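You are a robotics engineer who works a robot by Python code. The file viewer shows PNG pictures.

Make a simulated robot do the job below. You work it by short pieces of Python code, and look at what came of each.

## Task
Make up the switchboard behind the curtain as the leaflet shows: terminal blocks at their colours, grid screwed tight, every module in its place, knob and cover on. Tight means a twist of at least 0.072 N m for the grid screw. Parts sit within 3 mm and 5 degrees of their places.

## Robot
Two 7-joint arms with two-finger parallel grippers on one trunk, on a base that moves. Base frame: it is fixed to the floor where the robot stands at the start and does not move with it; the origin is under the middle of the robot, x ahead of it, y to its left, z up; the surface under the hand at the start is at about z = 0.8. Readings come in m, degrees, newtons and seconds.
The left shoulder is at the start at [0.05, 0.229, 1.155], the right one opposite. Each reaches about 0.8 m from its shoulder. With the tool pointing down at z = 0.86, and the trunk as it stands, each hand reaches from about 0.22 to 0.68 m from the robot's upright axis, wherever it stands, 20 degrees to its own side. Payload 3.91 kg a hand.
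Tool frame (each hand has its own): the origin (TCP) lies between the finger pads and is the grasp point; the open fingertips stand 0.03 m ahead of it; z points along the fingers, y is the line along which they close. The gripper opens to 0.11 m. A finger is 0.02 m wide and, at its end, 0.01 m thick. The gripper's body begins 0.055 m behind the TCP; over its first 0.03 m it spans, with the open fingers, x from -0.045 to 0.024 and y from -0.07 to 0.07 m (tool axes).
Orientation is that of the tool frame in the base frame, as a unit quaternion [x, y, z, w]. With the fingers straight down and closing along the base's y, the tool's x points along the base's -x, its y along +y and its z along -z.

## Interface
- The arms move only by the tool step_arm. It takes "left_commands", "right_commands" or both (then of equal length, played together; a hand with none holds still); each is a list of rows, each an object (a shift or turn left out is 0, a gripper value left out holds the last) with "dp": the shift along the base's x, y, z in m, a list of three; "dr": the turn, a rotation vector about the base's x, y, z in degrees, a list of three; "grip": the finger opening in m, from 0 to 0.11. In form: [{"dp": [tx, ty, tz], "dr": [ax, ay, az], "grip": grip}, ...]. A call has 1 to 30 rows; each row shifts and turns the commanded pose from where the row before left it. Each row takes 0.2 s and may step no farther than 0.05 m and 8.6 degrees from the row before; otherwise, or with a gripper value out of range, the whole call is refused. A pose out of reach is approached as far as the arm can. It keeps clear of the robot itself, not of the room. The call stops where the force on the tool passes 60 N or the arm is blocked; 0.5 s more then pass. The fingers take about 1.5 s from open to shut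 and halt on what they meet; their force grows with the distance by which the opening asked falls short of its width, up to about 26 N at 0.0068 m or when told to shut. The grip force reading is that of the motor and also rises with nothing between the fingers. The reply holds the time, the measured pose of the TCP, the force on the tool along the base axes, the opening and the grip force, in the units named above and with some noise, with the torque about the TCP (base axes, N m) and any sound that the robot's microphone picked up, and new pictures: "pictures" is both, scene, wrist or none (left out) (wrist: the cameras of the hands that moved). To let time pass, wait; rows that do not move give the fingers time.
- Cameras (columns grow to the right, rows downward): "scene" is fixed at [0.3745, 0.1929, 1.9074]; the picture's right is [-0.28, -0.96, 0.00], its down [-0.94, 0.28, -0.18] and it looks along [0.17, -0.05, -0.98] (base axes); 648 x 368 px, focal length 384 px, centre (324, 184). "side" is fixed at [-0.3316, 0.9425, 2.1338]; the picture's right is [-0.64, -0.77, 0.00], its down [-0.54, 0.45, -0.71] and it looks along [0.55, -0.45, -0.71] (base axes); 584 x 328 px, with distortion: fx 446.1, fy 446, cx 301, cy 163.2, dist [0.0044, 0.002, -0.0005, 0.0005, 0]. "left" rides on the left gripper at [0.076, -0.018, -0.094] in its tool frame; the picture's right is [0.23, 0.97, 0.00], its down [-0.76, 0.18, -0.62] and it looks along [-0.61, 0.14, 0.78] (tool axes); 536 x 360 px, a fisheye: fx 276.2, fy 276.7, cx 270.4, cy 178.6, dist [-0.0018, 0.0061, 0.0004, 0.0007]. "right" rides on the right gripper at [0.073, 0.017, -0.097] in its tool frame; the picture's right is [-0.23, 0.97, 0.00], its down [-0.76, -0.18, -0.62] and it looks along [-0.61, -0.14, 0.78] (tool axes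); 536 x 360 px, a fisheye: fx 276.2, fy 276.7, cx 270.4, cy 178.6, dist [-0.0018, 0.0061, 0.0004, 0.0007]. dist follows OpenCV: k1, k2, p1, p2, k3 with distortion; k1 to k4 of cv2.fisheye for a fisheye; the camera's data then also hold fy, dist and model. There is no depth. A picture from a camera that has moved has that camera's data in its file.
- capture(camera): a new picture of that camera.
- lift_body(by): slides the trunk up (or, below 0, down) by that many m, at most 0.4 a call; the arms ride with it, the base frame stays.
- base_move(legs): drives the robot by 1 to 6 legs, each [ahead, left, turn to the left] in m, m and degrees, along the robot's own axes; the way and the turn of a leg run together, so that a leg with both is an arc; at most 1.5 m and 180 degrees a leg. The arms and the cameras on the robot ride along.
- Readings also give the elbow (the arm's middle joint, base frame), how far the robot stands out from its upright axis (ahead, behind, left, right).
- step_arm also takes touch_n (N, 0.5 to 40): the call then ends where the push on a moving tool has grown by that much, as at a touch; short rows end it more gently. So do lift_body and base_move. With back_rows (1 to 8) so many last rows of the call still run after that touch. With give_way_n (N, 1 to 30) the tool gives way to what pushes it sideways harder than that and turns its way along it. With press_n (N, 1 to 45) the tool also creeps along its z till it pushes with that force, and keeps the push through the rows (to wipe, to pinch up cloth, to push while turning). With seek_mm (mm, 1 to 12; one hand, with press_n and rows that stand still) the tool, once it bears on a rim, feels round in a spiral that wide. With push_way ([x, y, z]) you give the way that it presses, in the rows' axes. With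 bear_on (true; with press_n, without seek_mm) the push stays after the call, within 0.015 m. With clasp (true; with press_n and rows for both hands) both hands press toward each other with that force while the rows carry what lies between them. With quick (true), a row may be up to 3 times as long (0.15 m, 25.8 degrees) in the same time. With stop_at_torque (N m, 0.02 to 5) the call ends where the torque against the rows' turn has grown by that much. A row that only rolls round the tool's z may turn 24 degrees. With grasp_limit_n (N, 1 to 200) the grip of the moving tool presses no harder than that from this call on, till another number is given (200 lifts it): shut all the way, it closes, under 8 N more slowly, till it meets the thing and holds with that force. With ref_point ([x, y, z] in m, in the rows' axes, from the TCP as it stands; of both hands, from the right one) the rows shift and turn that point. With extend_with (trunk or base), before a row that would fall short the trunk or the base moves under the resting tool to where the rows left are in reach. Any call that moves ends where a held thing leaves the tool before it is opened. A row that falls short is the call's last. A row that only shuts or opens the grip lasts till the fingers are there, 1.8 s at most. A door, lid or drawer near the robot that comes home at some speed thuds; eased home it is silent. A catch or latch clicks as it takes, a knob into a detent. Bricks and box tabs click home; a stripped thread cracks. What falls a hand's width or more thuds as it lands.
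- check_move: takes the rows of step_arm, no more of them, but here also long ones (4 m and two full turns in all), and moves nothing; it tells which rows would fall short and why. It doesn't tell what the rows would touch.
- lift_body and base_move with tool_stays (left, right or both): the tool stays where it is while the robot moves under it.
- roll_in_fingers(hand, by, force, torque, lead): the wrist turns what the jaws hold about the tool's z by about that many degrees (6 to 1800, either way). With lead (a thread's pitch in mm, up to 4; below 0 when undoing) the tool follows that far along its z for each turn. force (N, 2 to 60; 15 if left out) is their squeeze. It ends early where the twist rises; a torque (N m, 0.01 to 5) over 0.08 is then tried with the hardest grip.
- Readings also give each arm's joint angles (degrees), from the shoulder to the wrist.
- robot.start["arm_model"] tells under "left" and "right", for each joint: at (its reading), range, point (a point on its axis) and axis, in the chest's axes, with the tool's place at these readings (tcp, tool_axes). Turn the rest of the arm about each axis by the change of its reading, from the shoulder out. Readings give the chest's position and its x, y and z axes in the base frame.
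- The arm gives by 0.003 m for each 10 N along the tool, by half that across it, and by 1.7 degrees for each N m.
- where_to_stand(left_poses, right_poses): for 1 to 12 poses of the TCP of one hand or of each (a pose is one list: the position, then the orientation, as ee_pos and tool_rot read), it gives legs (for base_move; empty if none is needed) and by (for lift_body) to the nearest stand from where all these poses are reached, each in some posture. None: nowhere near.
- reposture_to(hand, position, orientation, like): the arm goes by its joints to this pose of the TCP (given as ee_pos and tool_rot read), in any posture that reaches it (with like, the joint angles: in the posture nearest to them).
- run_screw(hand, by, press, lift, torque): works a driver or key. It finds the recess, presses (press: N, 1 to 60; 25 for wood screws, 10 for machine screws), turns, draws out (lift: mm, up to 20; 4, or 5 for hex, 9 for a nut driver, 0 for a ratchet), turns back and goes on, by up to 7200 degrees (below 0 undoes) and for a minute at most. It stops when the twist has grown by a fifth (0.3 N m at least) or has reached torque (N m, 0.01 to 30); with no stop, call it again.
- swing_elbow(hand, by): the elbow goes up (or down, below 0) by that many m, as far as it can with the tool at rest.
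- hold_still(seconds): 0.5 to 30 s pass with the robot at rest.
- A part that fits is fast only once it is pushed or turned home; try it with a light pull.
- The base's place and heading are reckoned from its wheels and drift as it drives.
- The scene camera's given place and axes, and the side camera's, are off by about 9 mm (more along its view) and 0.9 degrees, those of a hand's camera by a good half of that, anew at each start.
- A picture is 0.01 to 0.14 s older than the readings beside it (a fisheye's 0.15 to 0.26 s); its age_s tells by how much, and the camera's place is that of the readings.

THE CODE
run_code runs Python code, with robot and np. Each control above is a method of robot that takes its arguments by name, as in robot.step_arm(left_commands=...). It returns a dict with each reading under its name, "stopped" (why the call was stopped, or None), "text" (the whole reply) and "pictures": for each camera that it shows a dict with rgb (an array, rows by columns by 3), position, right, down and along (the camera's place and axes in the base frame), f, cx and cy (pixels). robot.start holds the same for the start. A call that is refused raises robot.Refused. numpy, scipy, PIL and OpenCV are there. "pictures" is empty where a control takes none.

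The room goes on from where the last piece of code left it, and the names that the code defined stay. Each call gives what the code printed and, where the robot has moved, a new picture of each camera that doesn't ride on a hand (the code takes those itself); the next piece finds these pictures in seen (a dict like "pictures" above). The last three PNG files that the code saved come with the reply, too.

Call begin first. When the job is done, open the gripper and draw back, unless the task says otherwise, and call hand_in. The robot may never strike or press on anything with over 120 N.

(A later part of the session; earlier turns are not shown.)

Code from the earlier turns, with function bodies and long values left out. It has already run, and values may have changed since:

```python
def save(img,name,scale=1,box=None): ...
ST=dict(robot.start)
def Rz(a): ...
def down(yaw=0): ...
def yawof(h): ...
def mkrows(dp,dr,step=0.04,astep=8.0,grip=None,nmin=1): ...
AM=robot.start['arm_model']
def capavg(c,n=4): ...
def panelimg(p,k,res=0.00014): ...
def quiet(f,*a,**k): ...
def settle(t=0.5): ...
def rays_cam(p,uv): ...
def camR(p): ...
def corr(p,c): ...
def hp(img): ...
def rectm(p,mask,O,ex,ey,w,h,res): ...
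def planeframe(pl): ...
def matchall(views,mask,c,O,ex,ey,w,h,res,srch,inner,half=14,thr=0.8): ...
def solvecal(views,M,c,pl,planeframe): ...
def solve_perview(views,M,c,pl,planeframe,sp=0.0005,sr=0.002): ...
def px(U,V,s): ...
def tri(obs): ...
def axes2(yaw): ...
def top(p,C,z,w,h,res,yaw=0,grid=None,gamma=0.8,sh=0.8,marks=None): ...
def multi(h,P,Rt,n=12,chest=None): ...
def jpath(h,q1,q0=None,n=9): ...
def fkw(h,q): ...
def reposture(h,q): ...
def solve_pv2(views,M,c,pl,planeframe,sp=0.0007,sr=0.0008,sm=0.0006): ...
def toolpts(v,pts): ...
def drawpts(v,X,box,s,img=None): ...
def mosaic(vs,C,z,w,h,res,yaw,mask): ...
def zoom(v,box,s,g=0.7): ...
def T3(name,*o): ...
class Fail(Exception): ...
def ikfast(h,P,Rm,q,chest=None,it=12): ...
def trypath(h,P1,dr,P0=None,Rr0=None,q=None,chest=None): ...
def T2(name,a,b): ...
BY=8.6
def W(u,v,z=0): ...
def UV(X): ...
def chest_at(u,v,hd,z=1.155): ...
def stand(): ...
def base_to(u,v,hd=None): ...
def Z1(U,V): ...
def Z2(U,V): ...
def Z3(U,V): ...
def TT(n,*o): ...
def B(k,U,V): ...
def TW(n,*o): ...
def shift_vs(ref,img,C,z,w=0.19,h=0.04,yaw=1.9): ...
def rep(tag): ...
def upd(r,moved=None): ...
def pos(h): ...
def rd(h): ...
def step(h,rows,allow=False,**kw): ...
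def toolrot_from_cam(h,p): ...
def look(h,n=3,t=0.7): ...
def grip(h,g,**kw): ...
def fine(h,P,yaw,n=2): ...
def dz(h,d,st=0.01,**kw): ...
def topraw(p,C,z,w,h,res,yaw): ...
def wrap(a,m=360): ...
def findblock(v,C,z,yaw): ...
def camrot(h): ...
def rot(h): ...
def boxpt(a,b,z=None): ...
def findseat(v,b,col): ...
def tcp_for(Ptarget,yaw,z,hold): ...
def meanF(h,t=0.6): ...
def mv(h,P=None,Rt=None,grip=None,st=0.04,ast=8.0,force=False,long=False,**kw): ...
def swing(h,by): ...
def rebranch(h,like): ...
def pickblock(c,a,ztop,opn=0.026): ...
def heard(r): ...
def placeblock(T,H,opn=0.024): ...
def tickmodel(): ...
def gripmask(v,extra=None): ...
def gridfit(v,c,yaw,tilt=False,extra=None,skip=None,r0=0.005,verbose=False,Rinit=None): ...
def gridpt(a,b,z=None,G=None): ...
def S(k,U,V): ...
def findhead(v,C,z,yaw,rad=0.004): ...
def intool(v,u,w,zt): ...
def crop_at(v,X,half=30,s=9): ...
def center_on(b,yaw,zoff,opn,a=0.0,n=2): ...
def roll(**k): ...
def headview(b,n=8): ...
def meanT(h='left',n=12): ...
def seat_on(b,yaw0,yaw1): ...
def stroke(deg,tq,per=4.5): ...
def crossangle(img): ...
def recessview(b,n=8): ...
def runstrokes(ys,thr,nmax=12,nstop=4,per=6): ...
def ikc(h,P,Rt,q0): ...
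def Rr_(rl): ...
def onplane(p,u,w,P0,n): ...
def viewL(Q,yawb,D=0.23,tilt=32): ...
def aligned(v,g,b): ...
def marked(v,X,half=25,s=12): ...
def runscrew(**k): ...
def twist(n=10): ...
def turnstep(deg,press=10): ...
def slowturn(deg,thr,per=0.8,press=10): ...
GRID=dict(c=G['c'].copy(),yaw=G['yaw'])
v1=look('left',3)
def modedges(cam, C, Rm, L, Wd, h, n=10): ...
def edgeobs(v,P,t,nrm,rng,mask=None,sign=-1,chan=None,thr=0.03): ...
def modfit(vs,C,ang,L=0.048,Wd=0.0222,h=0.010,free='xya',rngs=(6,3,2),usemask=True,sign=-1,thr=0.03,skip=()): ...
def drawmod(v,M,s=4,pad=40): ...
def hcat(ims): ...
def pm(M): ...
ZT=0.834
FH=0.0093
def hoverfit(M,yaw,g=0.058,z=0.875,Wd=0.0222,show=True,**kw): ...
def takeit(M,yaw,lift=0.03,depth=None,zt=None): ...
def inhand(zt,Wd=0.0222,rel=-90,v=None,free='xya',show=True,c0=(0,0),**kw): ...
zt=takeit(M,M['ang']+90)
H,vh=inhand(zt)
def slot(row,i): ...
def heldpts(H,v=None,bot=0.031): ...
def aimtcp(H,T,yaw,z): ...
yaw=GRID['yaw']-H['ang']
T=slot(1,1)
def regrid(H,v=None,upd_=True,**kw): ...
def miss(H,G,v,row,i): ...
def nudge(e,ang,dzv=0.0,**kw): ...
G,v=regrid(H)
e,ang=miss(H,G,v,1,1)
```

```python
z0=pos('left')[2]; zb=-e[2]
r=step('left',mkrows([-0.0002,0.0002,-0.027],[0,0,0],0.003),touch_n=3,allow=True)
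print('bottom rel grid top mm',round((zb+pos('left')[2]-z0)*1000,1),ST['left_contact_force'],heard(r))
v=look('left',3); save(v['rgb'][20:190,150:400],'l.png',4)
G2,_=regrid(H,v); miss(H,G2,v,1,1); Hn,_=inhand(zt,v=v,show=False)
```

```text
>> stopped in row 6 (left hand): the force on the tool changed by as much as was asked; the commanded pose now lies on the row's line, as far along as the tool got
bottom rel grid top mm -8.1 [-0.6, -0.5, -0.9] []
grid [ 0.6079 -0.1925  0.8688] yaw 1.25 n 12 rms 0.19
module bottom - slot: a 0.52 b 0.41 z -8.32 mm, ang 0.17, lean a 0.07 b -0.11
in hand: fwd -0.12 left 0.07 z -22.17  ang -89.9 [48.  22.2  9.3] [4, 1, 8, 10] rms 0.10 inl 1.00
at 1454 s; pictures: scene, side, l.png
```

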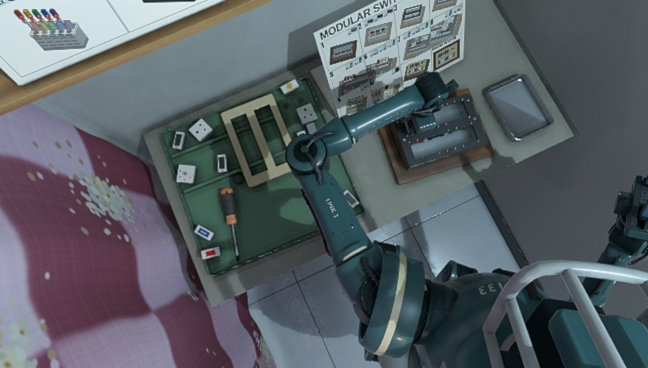

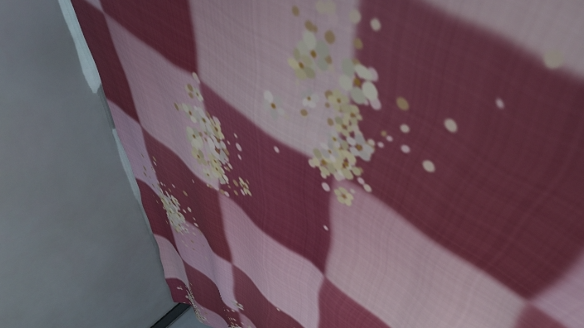

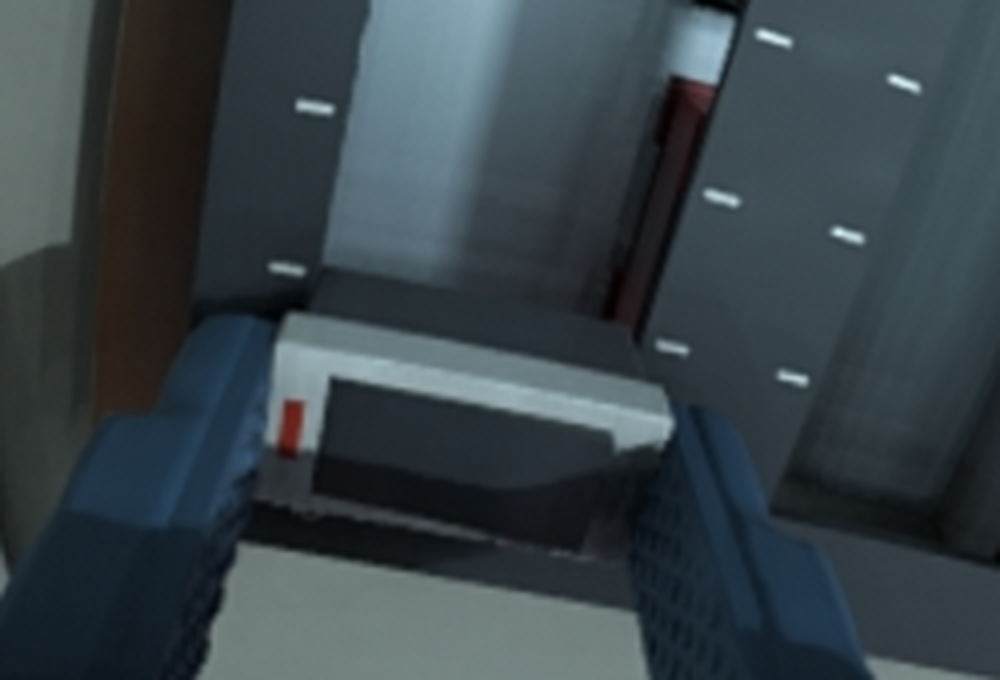

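```python
e,ang=miss(H,G2,v,1,1); z0=pos('left')[2]; zb=-e[2]
r=step('left',[{'dp':[e[0],e[1],-0.001]}]+mkrows([0,0,-0.015],[0,0,0],0.002),touch_n=4,allow=True)
print('bottom rel grid top mm',round((zb+pos('left')[2]-z0)*1000,1),ST['left_contact_force'],heard(r))
v=look('left',3); save(v['rgb'][20:190,150:400],'l.png',4)
G2,_=regrid(H,v); miss(H,G2,v,1,1); Hn,_=inhand(zt,v=v,show=False)
```

```text
module bottom - slot: a 0.52 b 0.41 z -8.32 mm, ang 0.17, lean a 0.07 b -0.11
  >> stopped in row 3 (left hand): the force on the tool changed by as much as was asked; the commanded pose now lies on the row's line, as far along as the tool got
bottom rel grid top mm -8.6 [-0.1, 1.7, -0.9] []
grid [ 0.6079 -0.1923  0.8686] yaw 1.27 n 12 rms 0.16
module bottom - slot: a 0.57 b 0.30 z -8.38 mm, ang 0.18, lean a -0.10 b -0.28
in hand: fwd -0.11 left 0.09 z -22.17  ang -89.9 [48.  22.2  9.3] [3, 1, 7, 10] rms 0.10 inl 1.00
at 1456 s; pictures: scene, side, l.png
```

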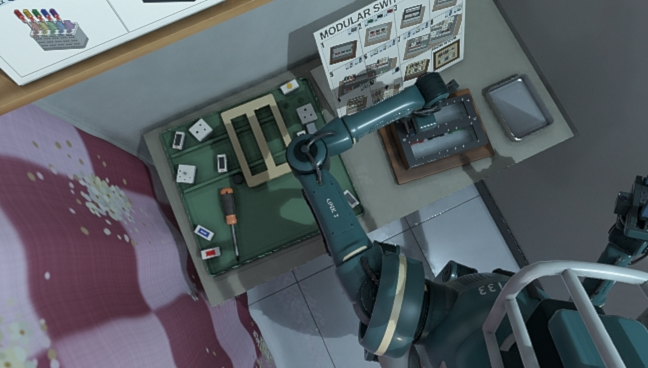

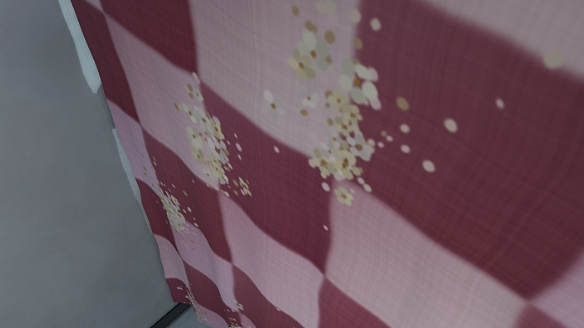

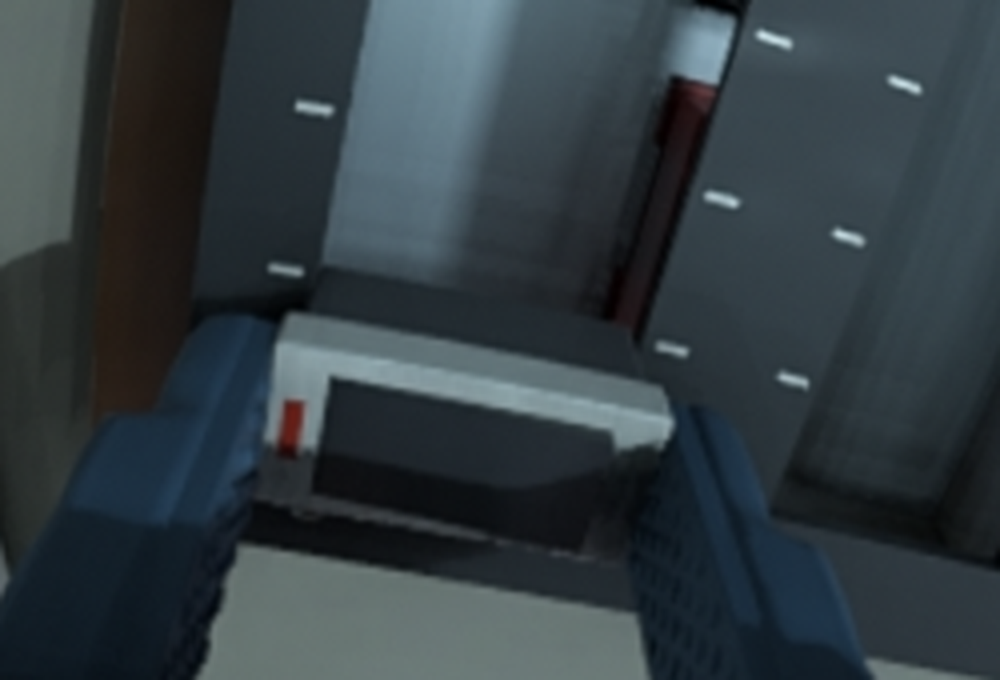

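```python
step('left',[{'dp':[0,0,0.002]},{'dp':[-0.0006,-0.0004,0.0005]}],allow=True)
G2,v=regrid(H); e,ang=miss(H,G2,v,1,1); print(meanF('left') if False else ST['left_contact_force'])
z0=pos('left')[2]; zb=-e[2]
r=step('left',mkrows([0,0,-0.017],[0,0,0],0.002),touch_n=4,allow=True)
print('bottom rel grid top mm',round((zb+pos('left')[2]-z0)*1000,1),ST['left_contact_force'],ST['left_wrist_torque'],heard(r))
G2,v=regrid(H); e,ang=miss(H,G2,v,1,1); save(v['rgb'][20:190,150:400],'l.png',4)
```

```text
grid [ 0.6077 -0.1927  0.8691] yaw 1.28 n 12 rms 0.17
module bottom - slot: a -0.10 b 0.27 z -6.15 mm, ang 0.21, lean a 0.00 b -0.29
[0.3, 3.4, -0.5]
  >> stopped in row 4 (left hand): the force on the tool changed by as much as was asked; the commanded pose now lies on the row's line, as far along as the tool got
bottom rel grid top mm -8.9 [-0.4, 1.2, -2.5] [0.06, 0.04, 0.0] []
grid [ 0.6074 -0.1921  0.8703] yaw 0.97 n 12 rms 0.13
module bottom - slot: a -0.77 b 0.44 z -10.09 mm, ang 0.35, lean a 0.37 b -0.19
at 1460 s; pictures: scene, side, l.png
```

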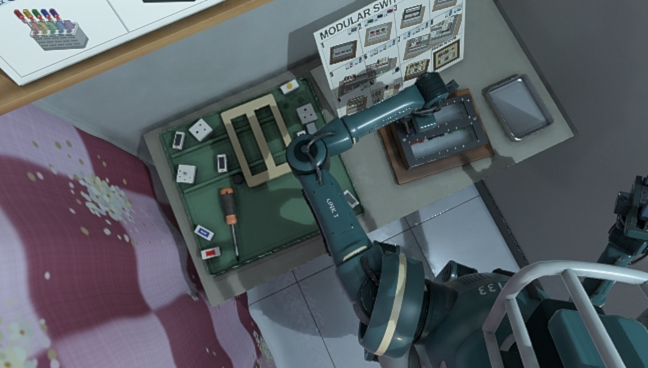

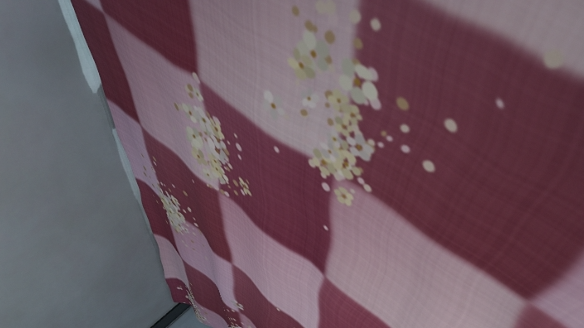

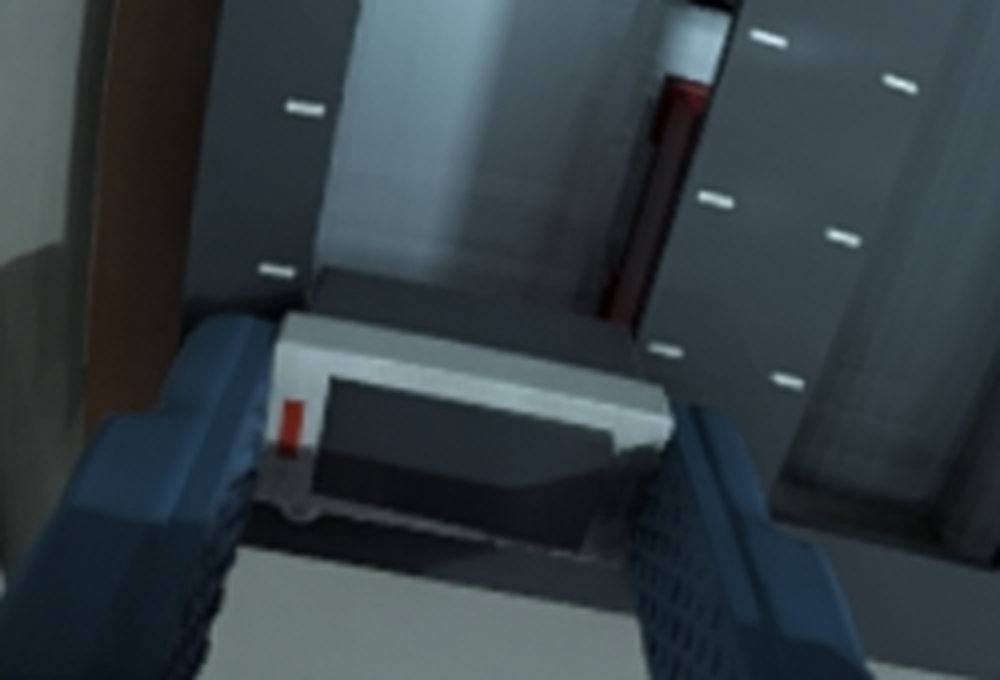

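```python
step('left',[{'dp':[0.0004,0.0004,0.0005]}],allow=True)
print(ST['left_contact_force']); z0=pos('left')[2]
r=step('left',[{}]*3,press_n=10,seek_mm=1.5,allow=True)
print('sank',round((pos('left')[2]-z0)*1000,1),ST['left_contact_force'],ST['left_wrist_torque'],heard(r))
G2,v=regrid(H); e,ang=miss(H,G2,v,1,1); save(v['rgb'][20:190,150:400],'l.png',4)
Hn,_=inhand(zt,v=v,show=False,free='xyaz')
```

```text
[-0.7, 1.7, -1.4]
  >> the left tool went since the first touch: [-0.0002, 0.0007, -0.0065]
  >> heard: snap
  >> stopped in row 3 (left hand): it sank and bears again, or is held from two sides; the commanded pose is now the measured one
sank -11.3 [0.3, -0.4, -0.6] [0.03, 0.0, -0.02] ['heard: snap']
grid [ 0.6074 -0.1925  0.8707] yaw 1.24 n 11 rms 0.18
module bottom - slot: a 0.54 b 0.27 z -21.01 mm, ang -0.65, lean a -0.13 b 0.97
in hand: fwd -0.29 left 0.09 z -21.73  ang -90.1 [48.  22.2  9.3] [5, 1, 10, 10] rms 0.10 inl 1.00
at 1472 s; pictures: scene, side, l.png
```

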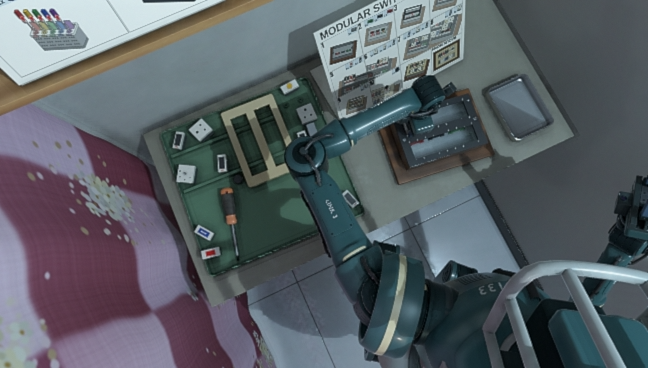

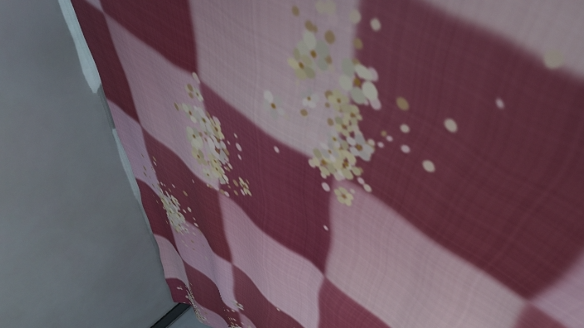

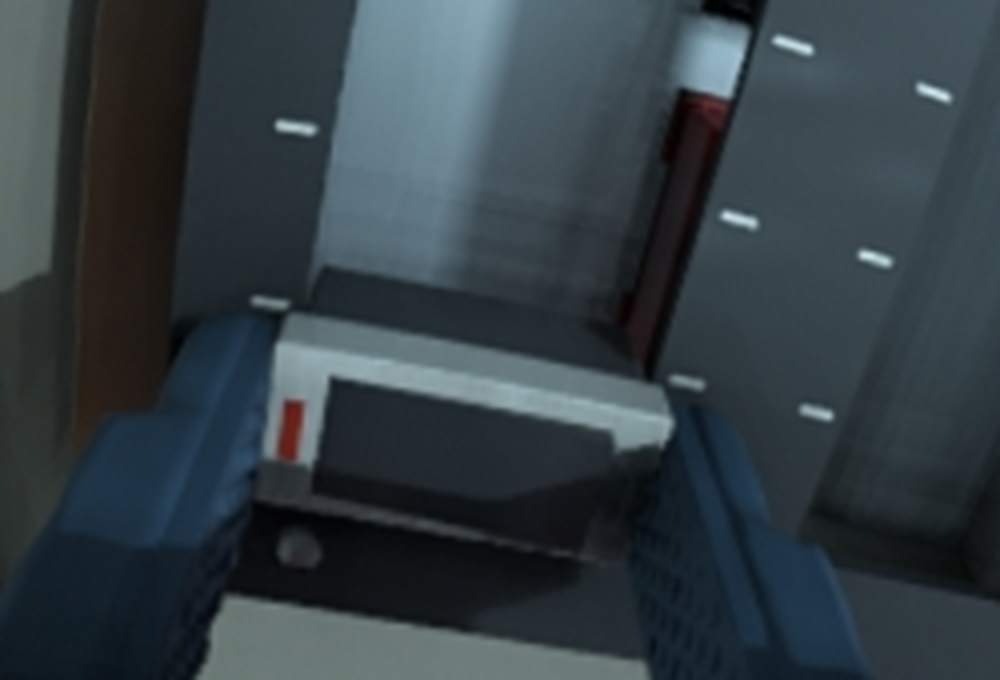

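```python
def pulltest():
    z0=pos('left')[2]; r=dz('left',0.003,st=0.001,touch_n=2.5,allow=True)
    print('pull: rose %.1f mm, stopped %s'%((pos('left')[2]-z0)*1000,bool(r['stopped'])),heard(r)); return bool(r['stopped'])
def letgo(g=0.056,up=0.03):
    grip('left',g); dz('left',0.012,st=0.004,touch_n=3); dz('left',up-0.012,st=0.01)
ok=pulltest()
if ok:
    letgo()
    v=look('left',3); G=gridfit(v,GRID['c'],GRID['yaw'],r0=0.004,skip=lambda m: m[0]>0 and m[1]>0.06); print(G)
    Mi=modfit(v,slot(1,1)+[0,0,0.0095],G['yaw'],h=FH,free='xyaz'); pm(Mi); print(Rz(-G['yaw']).apply(Mi['c']-gridpt(0.036,0.07875,G=G))*1000)
    save(v['rgb'],'l.png',2); save(drawmod(v,Mi,5,40),'m.png')
```

```text
>> stopped in row 3 (left hand): the force on the tool changed by as much as was asked; the commanded pose now lies on the row's line, as far along as the tool got
pull: rose 0.1 mm, stopped True []
{'c': array([ 0.6073, -0.1934,  0.8695]), 'yaw': np.float64(1.1482098527323326), 'tilt': array([0., 0.]), 'n': 11, 'rms': 0.16591977160754928}
UV [ 0.6182 -0.2085  0.8807] ang(bench) -8.2 LWh [48.  22.2  9.3] [5, 4, 10, 10] rms 0.10 inl 1.00
[ 0.7457  0.2069 11.2371]
at 1476 s; pictures: scene, side, l.png, m.png
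```

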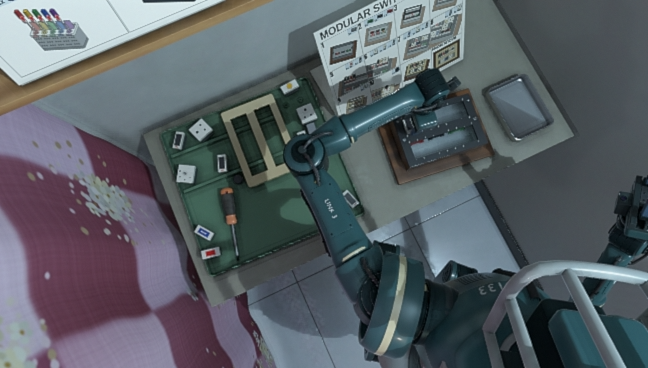

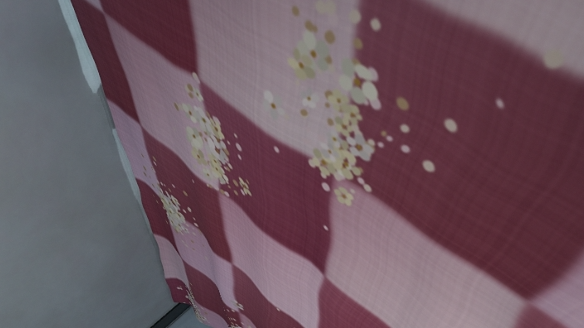

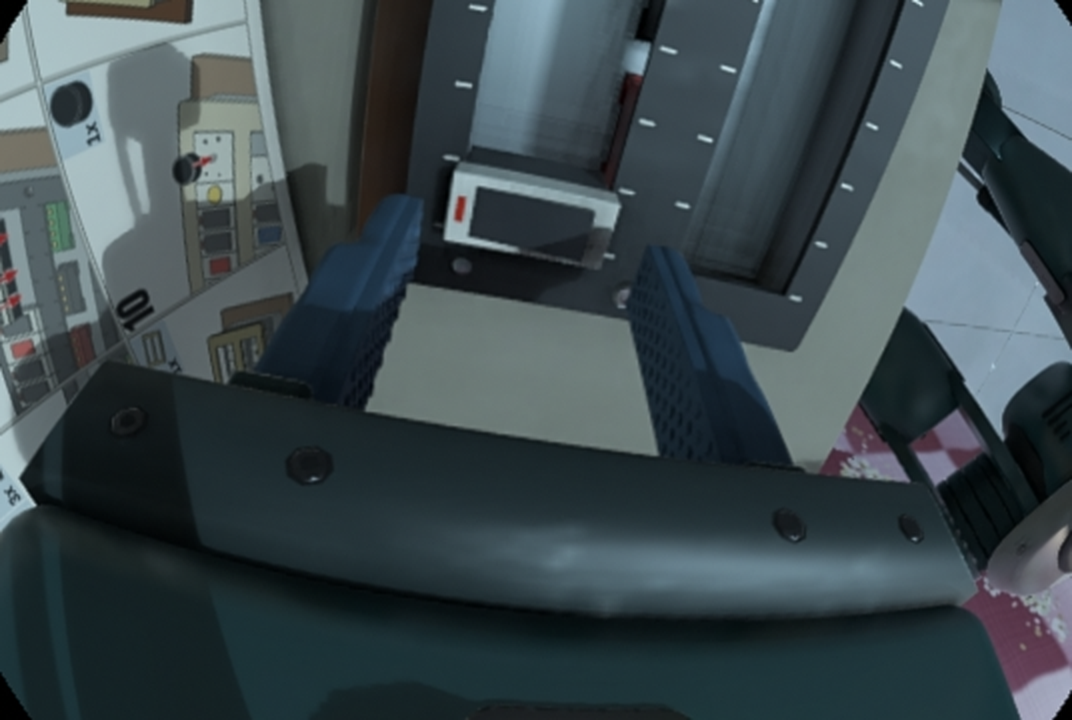

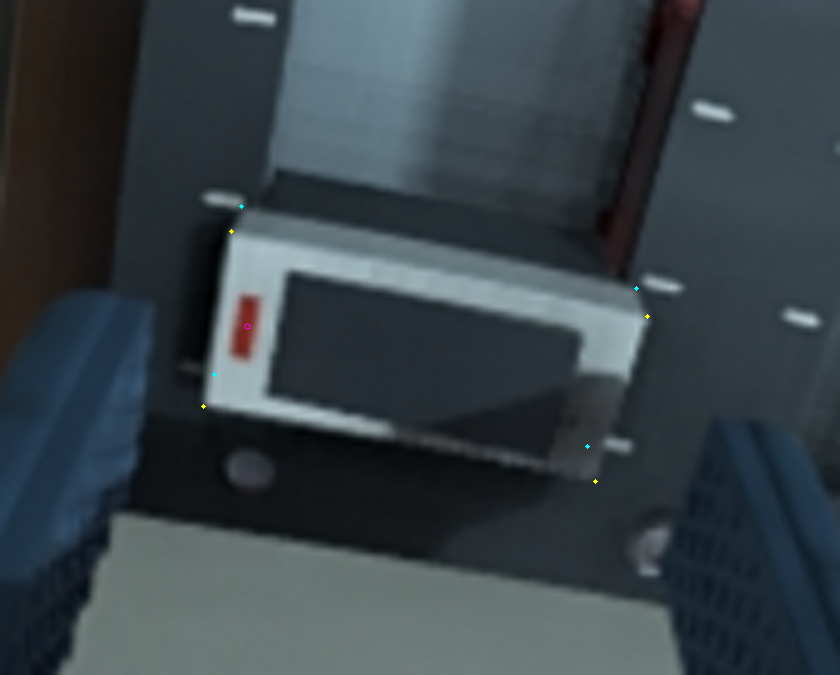

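```python
print(AM['left']['range'])
M6=modfit(v1,W(0.507,0.020,ZT),BY+197.6,h=FH); pm(M6)
M4=modfit(v1,W(0.670,0.018,ZT),BY-110,h=FH); pm(M4)
M3=modfit(v1,W(0.712,0.069,ZT),BY+180,h=FH,rngs=(8,4,2)); pm(M3)
save(hcat([drawmod(v1,m,4,20) for m in(M6,M4,M3)]),'m.png')
mv('left',[*pos('left')[:2],0.97],None)
for nm,m in(('6',M6),('4',M4),('3',M3)):
    P=np.array([*m['c'][:2],0.86]); d=wrap(m['ang']+90-yawof('left'))
    for dd in(d,d-np.sign(d)*360):
        w,q,els=trypath('left',P,np.radians([0,0,dd])); print(nm,round(dd),round(w,1),q.round(),UV(els[-1]).round(2))
for i in (2,4,5):
  for dd in(180,-180):
    w,q,els=trypath('left',slot(1,i)+[0,0,0.035],np.radians([0,0,dd*0.999])); print(i,dd,round(w,1),q.round())
```

```text
[[-66.0, 170.0], [-23.0, 147.0], [-147.0, 147.0], [2.0, 144.0], [-164.0, 164.0], [-115.0, 115.0], [-172.0, 172.0]]
UV [0.5053 0.0205 0.834 ] ang(bench) -162.7 LWh [48.  22.2  9.3] [5, 5, 10, 10] rms 0.10 inl 0.83
UV [0.6709 0.0181 0.834 ] ang(bench) -109.5 LWh [48.  22.2  9.3] [5, 5, 10, 10] rms 0.11 inl 1.00
UV [0.7127 0.0676 0.834 ] ang(bench) 175.9 LWh [48.  22.2  9.3] [5, 5, 10, 10] rms 0.10 inl 1.00
6 -155 0.0 [  62.   88.  -89.  138. -111.   74. -159.] [0.51 0.3  1.15]
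6 205 13.5 [ -19.   40.   13.  138. -133.  113.  170.] [0.37 0.28 0.93]
4 -101 0.1 [  65.   80.  -82.  103.  -97.   75. -135.] [0.53 0.27 1.13]
4 259 14.8 [  14.   44.   -0.  104. -131.  113.  170.] [0.48 0.2  0.95]
3 -176 59.3 [ 139.   74. -145.  110.  -99.   63. -170.] [0.53 0.27 1.18]
3 184 0.0 [ 58.  83. -75.  95. -96.  75. 139.] [0.52 0.28 1.13]
2 180 0.2 [  68.   39.  -70.   90. -107.   97.  169.]
2 -180 87.1 [ 100.   46. -113.   98.  -96.   75. -170.]
4 180 0.0 [  70.   30.  -70.   81. -109.   97.  169.]
4 -180 82.8 [  92.   39. -103.   90.  -98.   79. -170.]
5 180 0.0 [  70.   26.  -70.   77. -110.   97.  169.]
5 -180 64.0 [ 101.   32. -117.   86.  -88.   70. -170.]
at 1477 s; pictures: scene, side, m.png
```

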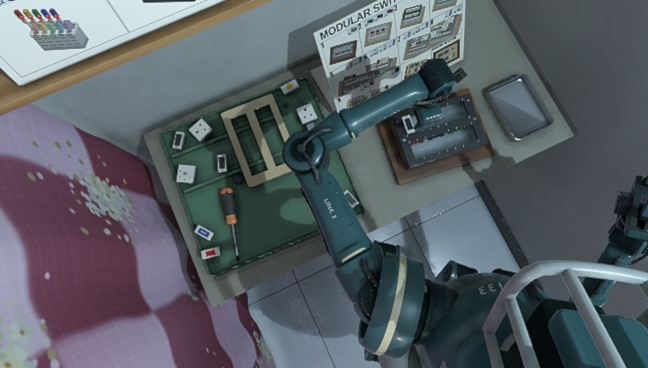

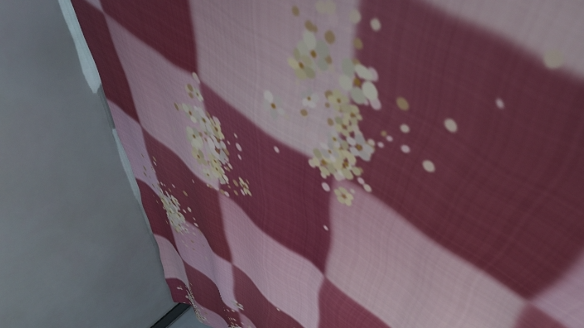

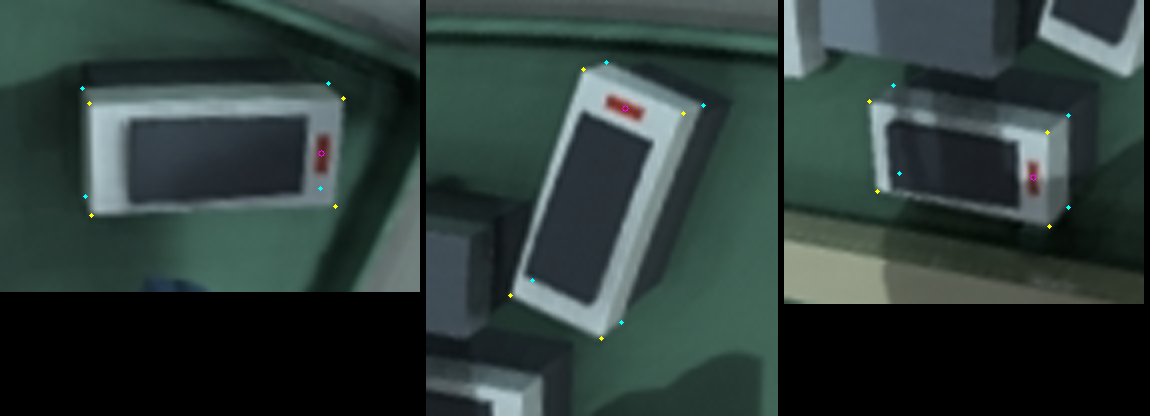

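```python
def goyaw(P,yaw,d,g=None,st=0.04):
    # move to P turning by exactly d degrees (sign chosen by me)
    dr=np.radians([0,0,d]); w,q,els=trypath('left',np.array(P),dr)
    if w>2: raise Fail(f'no path {w} {q}')
    if UV(els)[:,1].max()>0.47 if els.ndim==2 and False else False: pass
    rows=mkrows(np.array(P)-pos('left'),[0,0,d],st,8.0,g)
    while rows: step('left',rows[:30]); rows=rows[30:]
    fine('left',P,yaw); print('q',ST['left_joint angles'],'elbow',UV(ST['left_elbow']).round(3))
def goto(P,yaw,g=None):
    d=wrap(yaw-yawof('left')); best=None
    for dd in(d,d-np.sign(d)*360):
        w,q,els=trypath('left',np.array(P),np.radians([0,0,dd]))
        if w<2 and (best is None or abs(q[6])<best[1]): best=(dd,abs(q[6]),q,els)
    if best is None: raise Fail('no path either way')
    ev=max(UV(e)[1] for e in best[3])
    if ev>0.47: raise Fail(f'elbow v {ev}')
    goyaw(P,yaw,best[0],g)
mv('left',W(0.55,-0.03,0.97),None)
goto([*M6['c'][:2],0.93],M6['ang']+90,0.058)
v,M=hoverfit(M6,M6['ang']+90)
```

```text
q [60.3, 93.2, -71.2, 142.7, -97.8, 82.4, -162.1] elbow [0.489 0.318 1.163]
UV [0.504  0.0184 0.834 ] ang(bench) -163.3 LWh [48.  22.2  9.3] [5, 3, 9, 10] rms 0.10 inl 0.93
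offset in tool mm [-1.6 -1.8 40.8] yaw 90.8 q [52.9, 90.2, -77.2, 139.5, -108.9, 74.5, -160.1]
at 1487 s; pictures: scene, side, m.png
```

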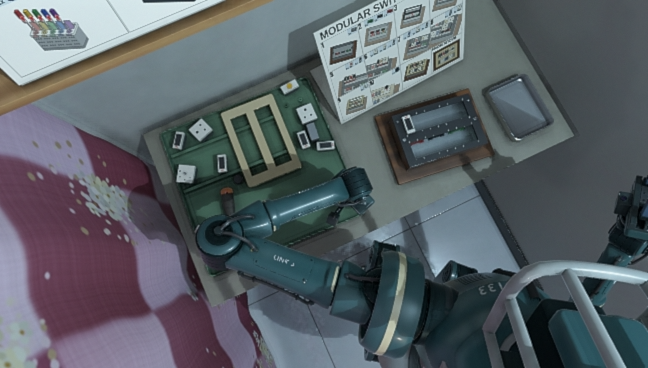

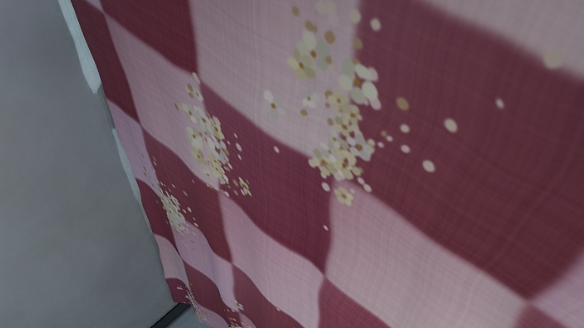

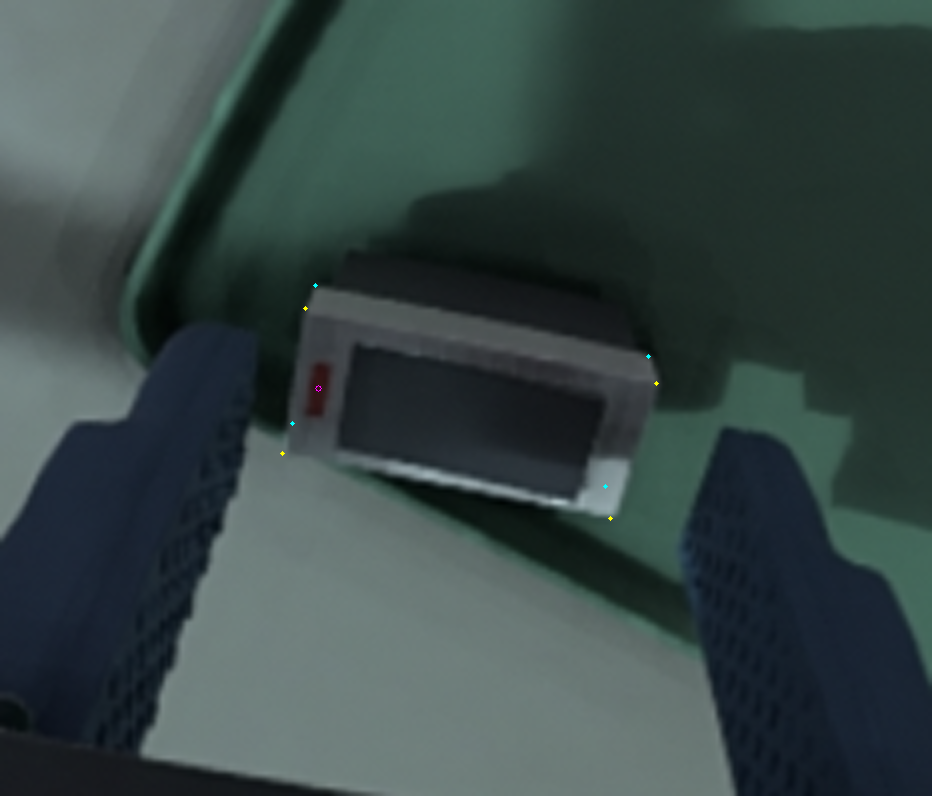

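```python
Mz=modfit(v,M['c'],M['ang'],h=FH,free='xyaz'); pm(Mz)
zt=takeit(M,M['ang']+90)
H,vh=inhand(zt); H2,_=inhand(zt,v=vh,free='xyaz',show=False)
```

```text
UV [0.5039 0.0189 0.835 ] ang(bench) -163.3 LWh [48.  22.2  9.3] [5, 3, 9, 10] rms 0.11 inl 1.00
zg 0.8563 read 0.8559
gap 0.0469 26.5 [-0.1, 0.5, -0.3]
in hand: fwd 0.05 left 0.02 z -22.32  ang -90.0 [48.  22.2  9.3] [1, 2, 6, 10] rms 0.10 inl 0.95
in hand: fwd -0.05 left -0.03 z -22.12  ang -90.0 [48.  22.2  9.3] [1, 2, 6, 10] rms 0.10 inl 1.00
at 1491 s; pictures: scene, side, h.png
```

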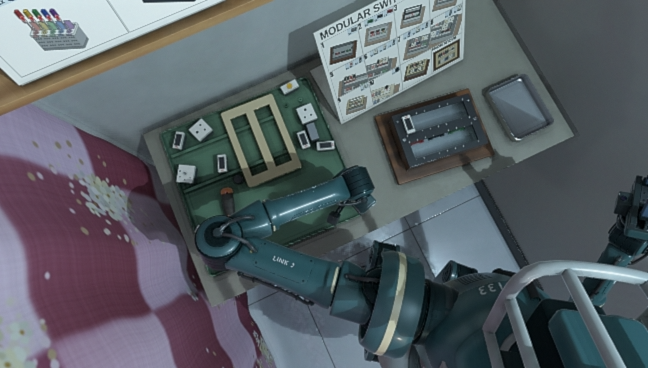

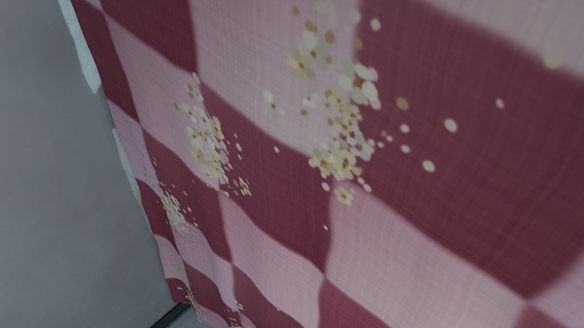

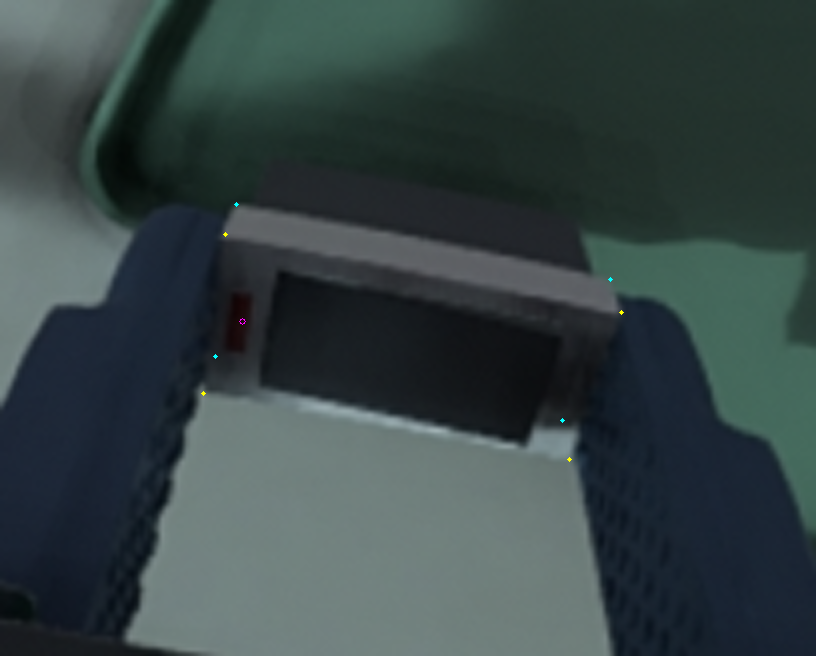

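```python
FILLED={1:1,-1:0}
def skipf(m):
    row=1 if m[0]>0 else -1; n=FILLED[row]
    return n>0 and m[1]>0.09-n*0.0225-0.002-(0 if n<8 else 1)
def align(H,row,i,zrel,bias=(0,0),tol=0.00045,n=3,**kw):
    # bring the module bottom to zrel over the grid top, aligned with the slot
    for k in range(n):
        G,v=regrid(H,skip=skipf,**kw); e,ang=miss(H,G,v,row,i)
        e=e+Rz(G['yaw']).apply([bias[0],bias[1],0])
        if np.hypot(*e[:2])<tol and abs(ang)<0.5 and abs(e[2]+zrel)<0.003: break
        if k==n-1: break
        nudge(e,ang,e[2]+zrel if abs(e[2]+zrel)>0.0015 else 0.0,touch_n=3)
    return G,v,e,ang
def carry(H,row,i,via=True):
    mv('left',[*pos('left')[:2],0.965],None)
    yaw=GRID['yaw']-H['ang']; T=slot(row,i)
    goto(aimtcp(H,T,yaw,0.965),yaw)
    mv('left',aimtcp(H,T,yaw,0.870-H['c'][2]+0.031+0.018),yaw,st=0.01,touch_n=3)
carry(H,1,2)
G,v,e,ang=align(H,1,2,0.016,bias=(0.0002,-0.0002))
save(v['rgb'],'l.png',2)
```

```text
Traceback (most recent call last):
  File "code147", line 19, in <module>
    carry(H,1,2)
    ~~~~~^^^^^^^
  File "code147", line 15, in carry
    mv('left',[*pos('left')[:2],0.965],None)
    ~~^^^^^^^^^^^^^^^^^^^^^^^^^^^^^^^^^^^^^^
  File "code60", line 12, in mv
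    if w>2 and not force: raise Fail(f'no path by own IK: err {w:.1f} q {np.round(q)}')
                          ^^^^^^^^^^^^^^^^^^^^^^^^^^^^^^^^^^^^^^^^^^^^^^^^^^^^^^^^^^^^^
Fail: no path by own IK: err 5.3 q [  63.   93.  -64.  142.  -90.   88. -164.]
at 1491 s; pictures: none, as the robot has not moved
```

```python
mv('left',[*pos('left')[:2],0.915],None)
mv('left',W(0.56,-0.01,0.95),None)
carry(H,1,2)
G,v,e,ang=align(H,1,2,0.016,bias=(0.0002,-0.0002))
save(v['rgb'],'l.png',2)
```

```text
q [72.6, 39.0, -65.7, 91.5, -103.6, 103.1, -8.5] elbow [0.588 0.062 1.09 ]
grid [ 0.6077 -0.1919  0.8693] yaw 1.14 n 14 rms 0.15
module bottom - slot: a -0.77 b 0.87 z 19.05 mm, ang -0.12, lean a -0.08 b -0.09
grid [ 0.6083 -0.1928  0.8691] yaw 1.14 n 14 rms 0.15
module bottom - slot: a -0.81 b 0.87 z 16.01 mm, ang -0.12, lean a -0.13 b -0.06
grid [ 0.6079 -0.1925  0.8691] yaw 1.17 n 14 rms 0.18
module bottom - slot: a 0.45 b -0.42 z 15.93 mm, ang -0.12, lean a -0.10 b 0.05
at 1503 s; pictures: scene, side, l.png
```

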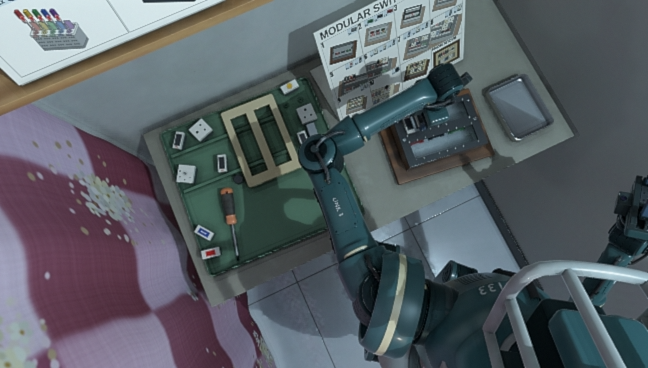

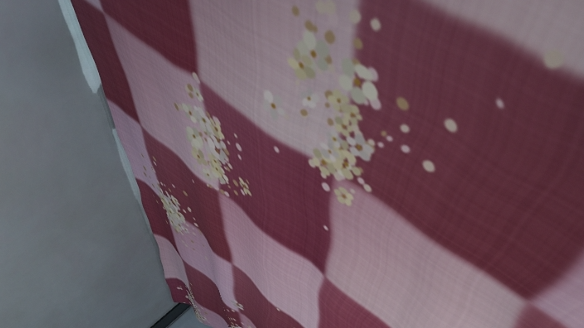

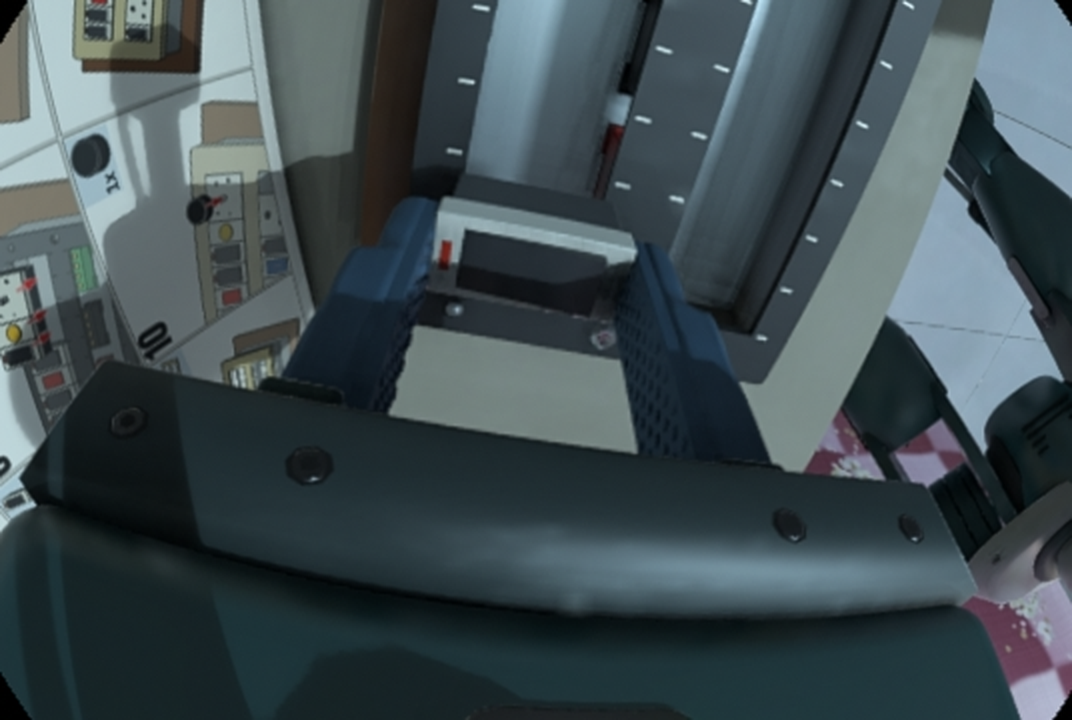

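```python
def lower(H,row,i,e,to=-0.022,tn=3,st=0.003):
    z0=pos('left')[2]; zb=-e[2]
    r=step('left',mkrows([0,0,to-zb],[0,0,0],st),touch_n=tn,allow=True)
    d=zb+pos('left')[2]-z0; print('bottom rel grid top mm',round(d*1000,1),ST['left_contact_force'],heard(r)); return d,r
d,r=lower(H,1,2,e,to=0.003)
G,v,e,ang=align(H,1,2,0.003,bias=(0.0002,0.0001),n=2)
d,r=lower(H,1,2,e)
G,v=regrid(H,skip=skipf); e,ang=miss(H,G,v,1,2); save(v['rgb'][20:190,150:400],'l.png',4)
```

```text
bottom rel grid top mm 3.0 [1.2, -0.7, -0.4] []
grid [ 0.6075 -0.1925  0.8693] yaw 1.14 n 12 rms 0.16
module bottom - slot: a 0.55 b -0.76 z 2.80 mm, ang -0.08, lean a -0.16 b 0.09
grid [ 0.6071 -0.1917  0.8692] yaw 1.15 n 12 rms 0.16
module bottom - slot: a 0.57 b -0.77 z 2.85 mm, ang -0.09, lean a -0.17 b 0.09
  >> stopped in row 5 (left hand): the force on the tool changed by as much as was asked; the commanded pose now lies on the row's line, as far along as the tool got
bottom rel grid top mm -7.8 [0.0, 0.7, -1.3] []
grid [ 0.6071 -0.1932  0.8692] yaw 1.17 n 12 rms 0.17
module bottom - slot: a 0.58 b 0.58 z -7.76 mm, ang -0.07, lean a -0.01 b 0.06
at 1509 s; pictures: scene, side, l.png
```

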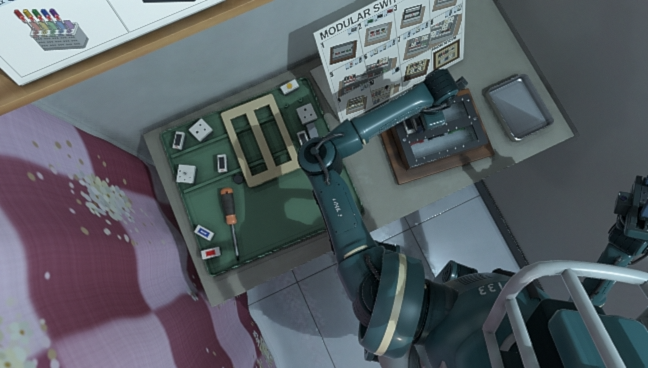

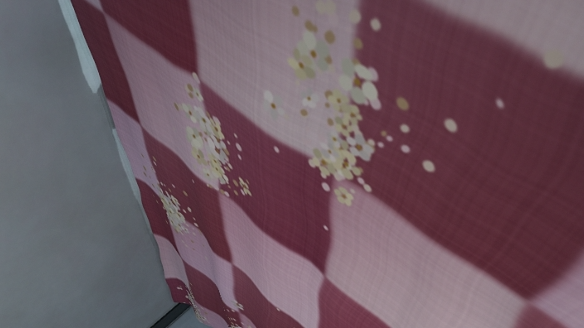

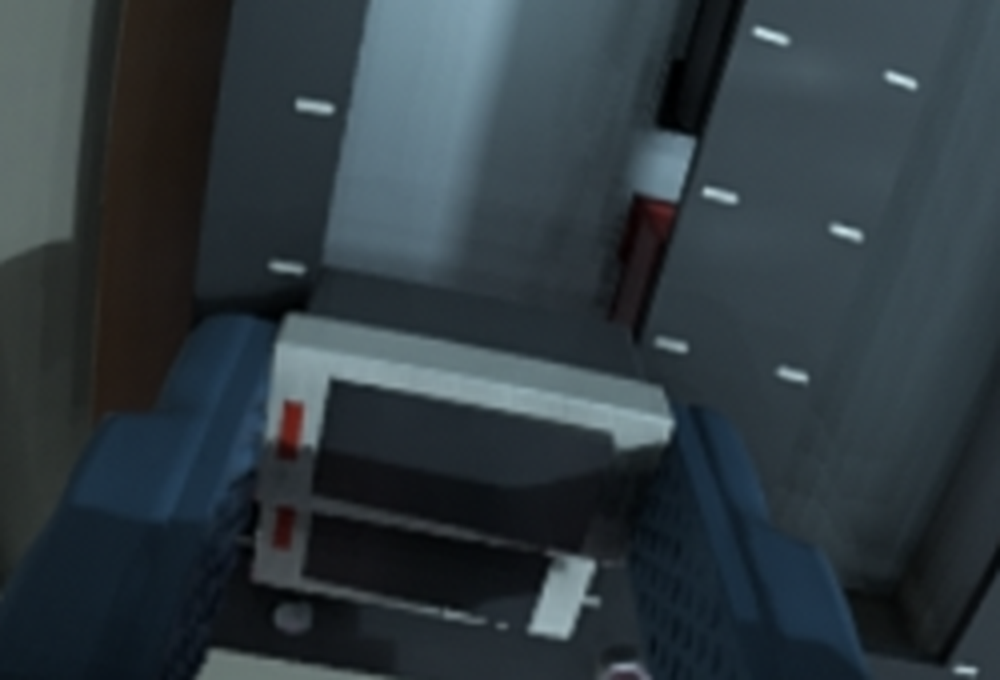

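```python
def presshome(H,row,i,pn=10,sk=1.5):
    z0=pos('left')[2]; t0=ST['time_s']
    r=step('left',[{}]*3,press_n=pn,seek_mm=sk,allow=True)
    print('sank',round((pos('left')[2]-z0)*1000,1),ST['left_contact_force'],heard(r),'took',round(ST['time_s']-t0,1))
    return any('snap' in s for s in heard(r))
def finish(H,row,i,n,g=0.056):
    ok=pulltest()
    if not ok: raise Fail('not held')
    letgo(g); FILLED[row]=n
    v=look('left',3); save(v['rgb'],'l.png',2); return v
s=presshome(H,1,2)
if s: v=finish(H,1,2,2)
```

```text
>> the left tool went since the first touch: [0.0003, 0.0001, -0.0067]
  >> heard: snap
  >> stopped in row 3 (left hand): it sank and bears again, or is held from two sides; the commanded pose is now the measured one
sank -14.0 [-2.1, 0.6, -0.2] ['heard: snap'] took 12.4
  >> stopped in row 3 (left hand): the force on the tool changed by as much as was asked; the commanded pose now lies on the row's line, as far along as the tool got
pull: rose 0.0 mm, stopped True []
at 1526 s; pictures: scene, side, l.png
```

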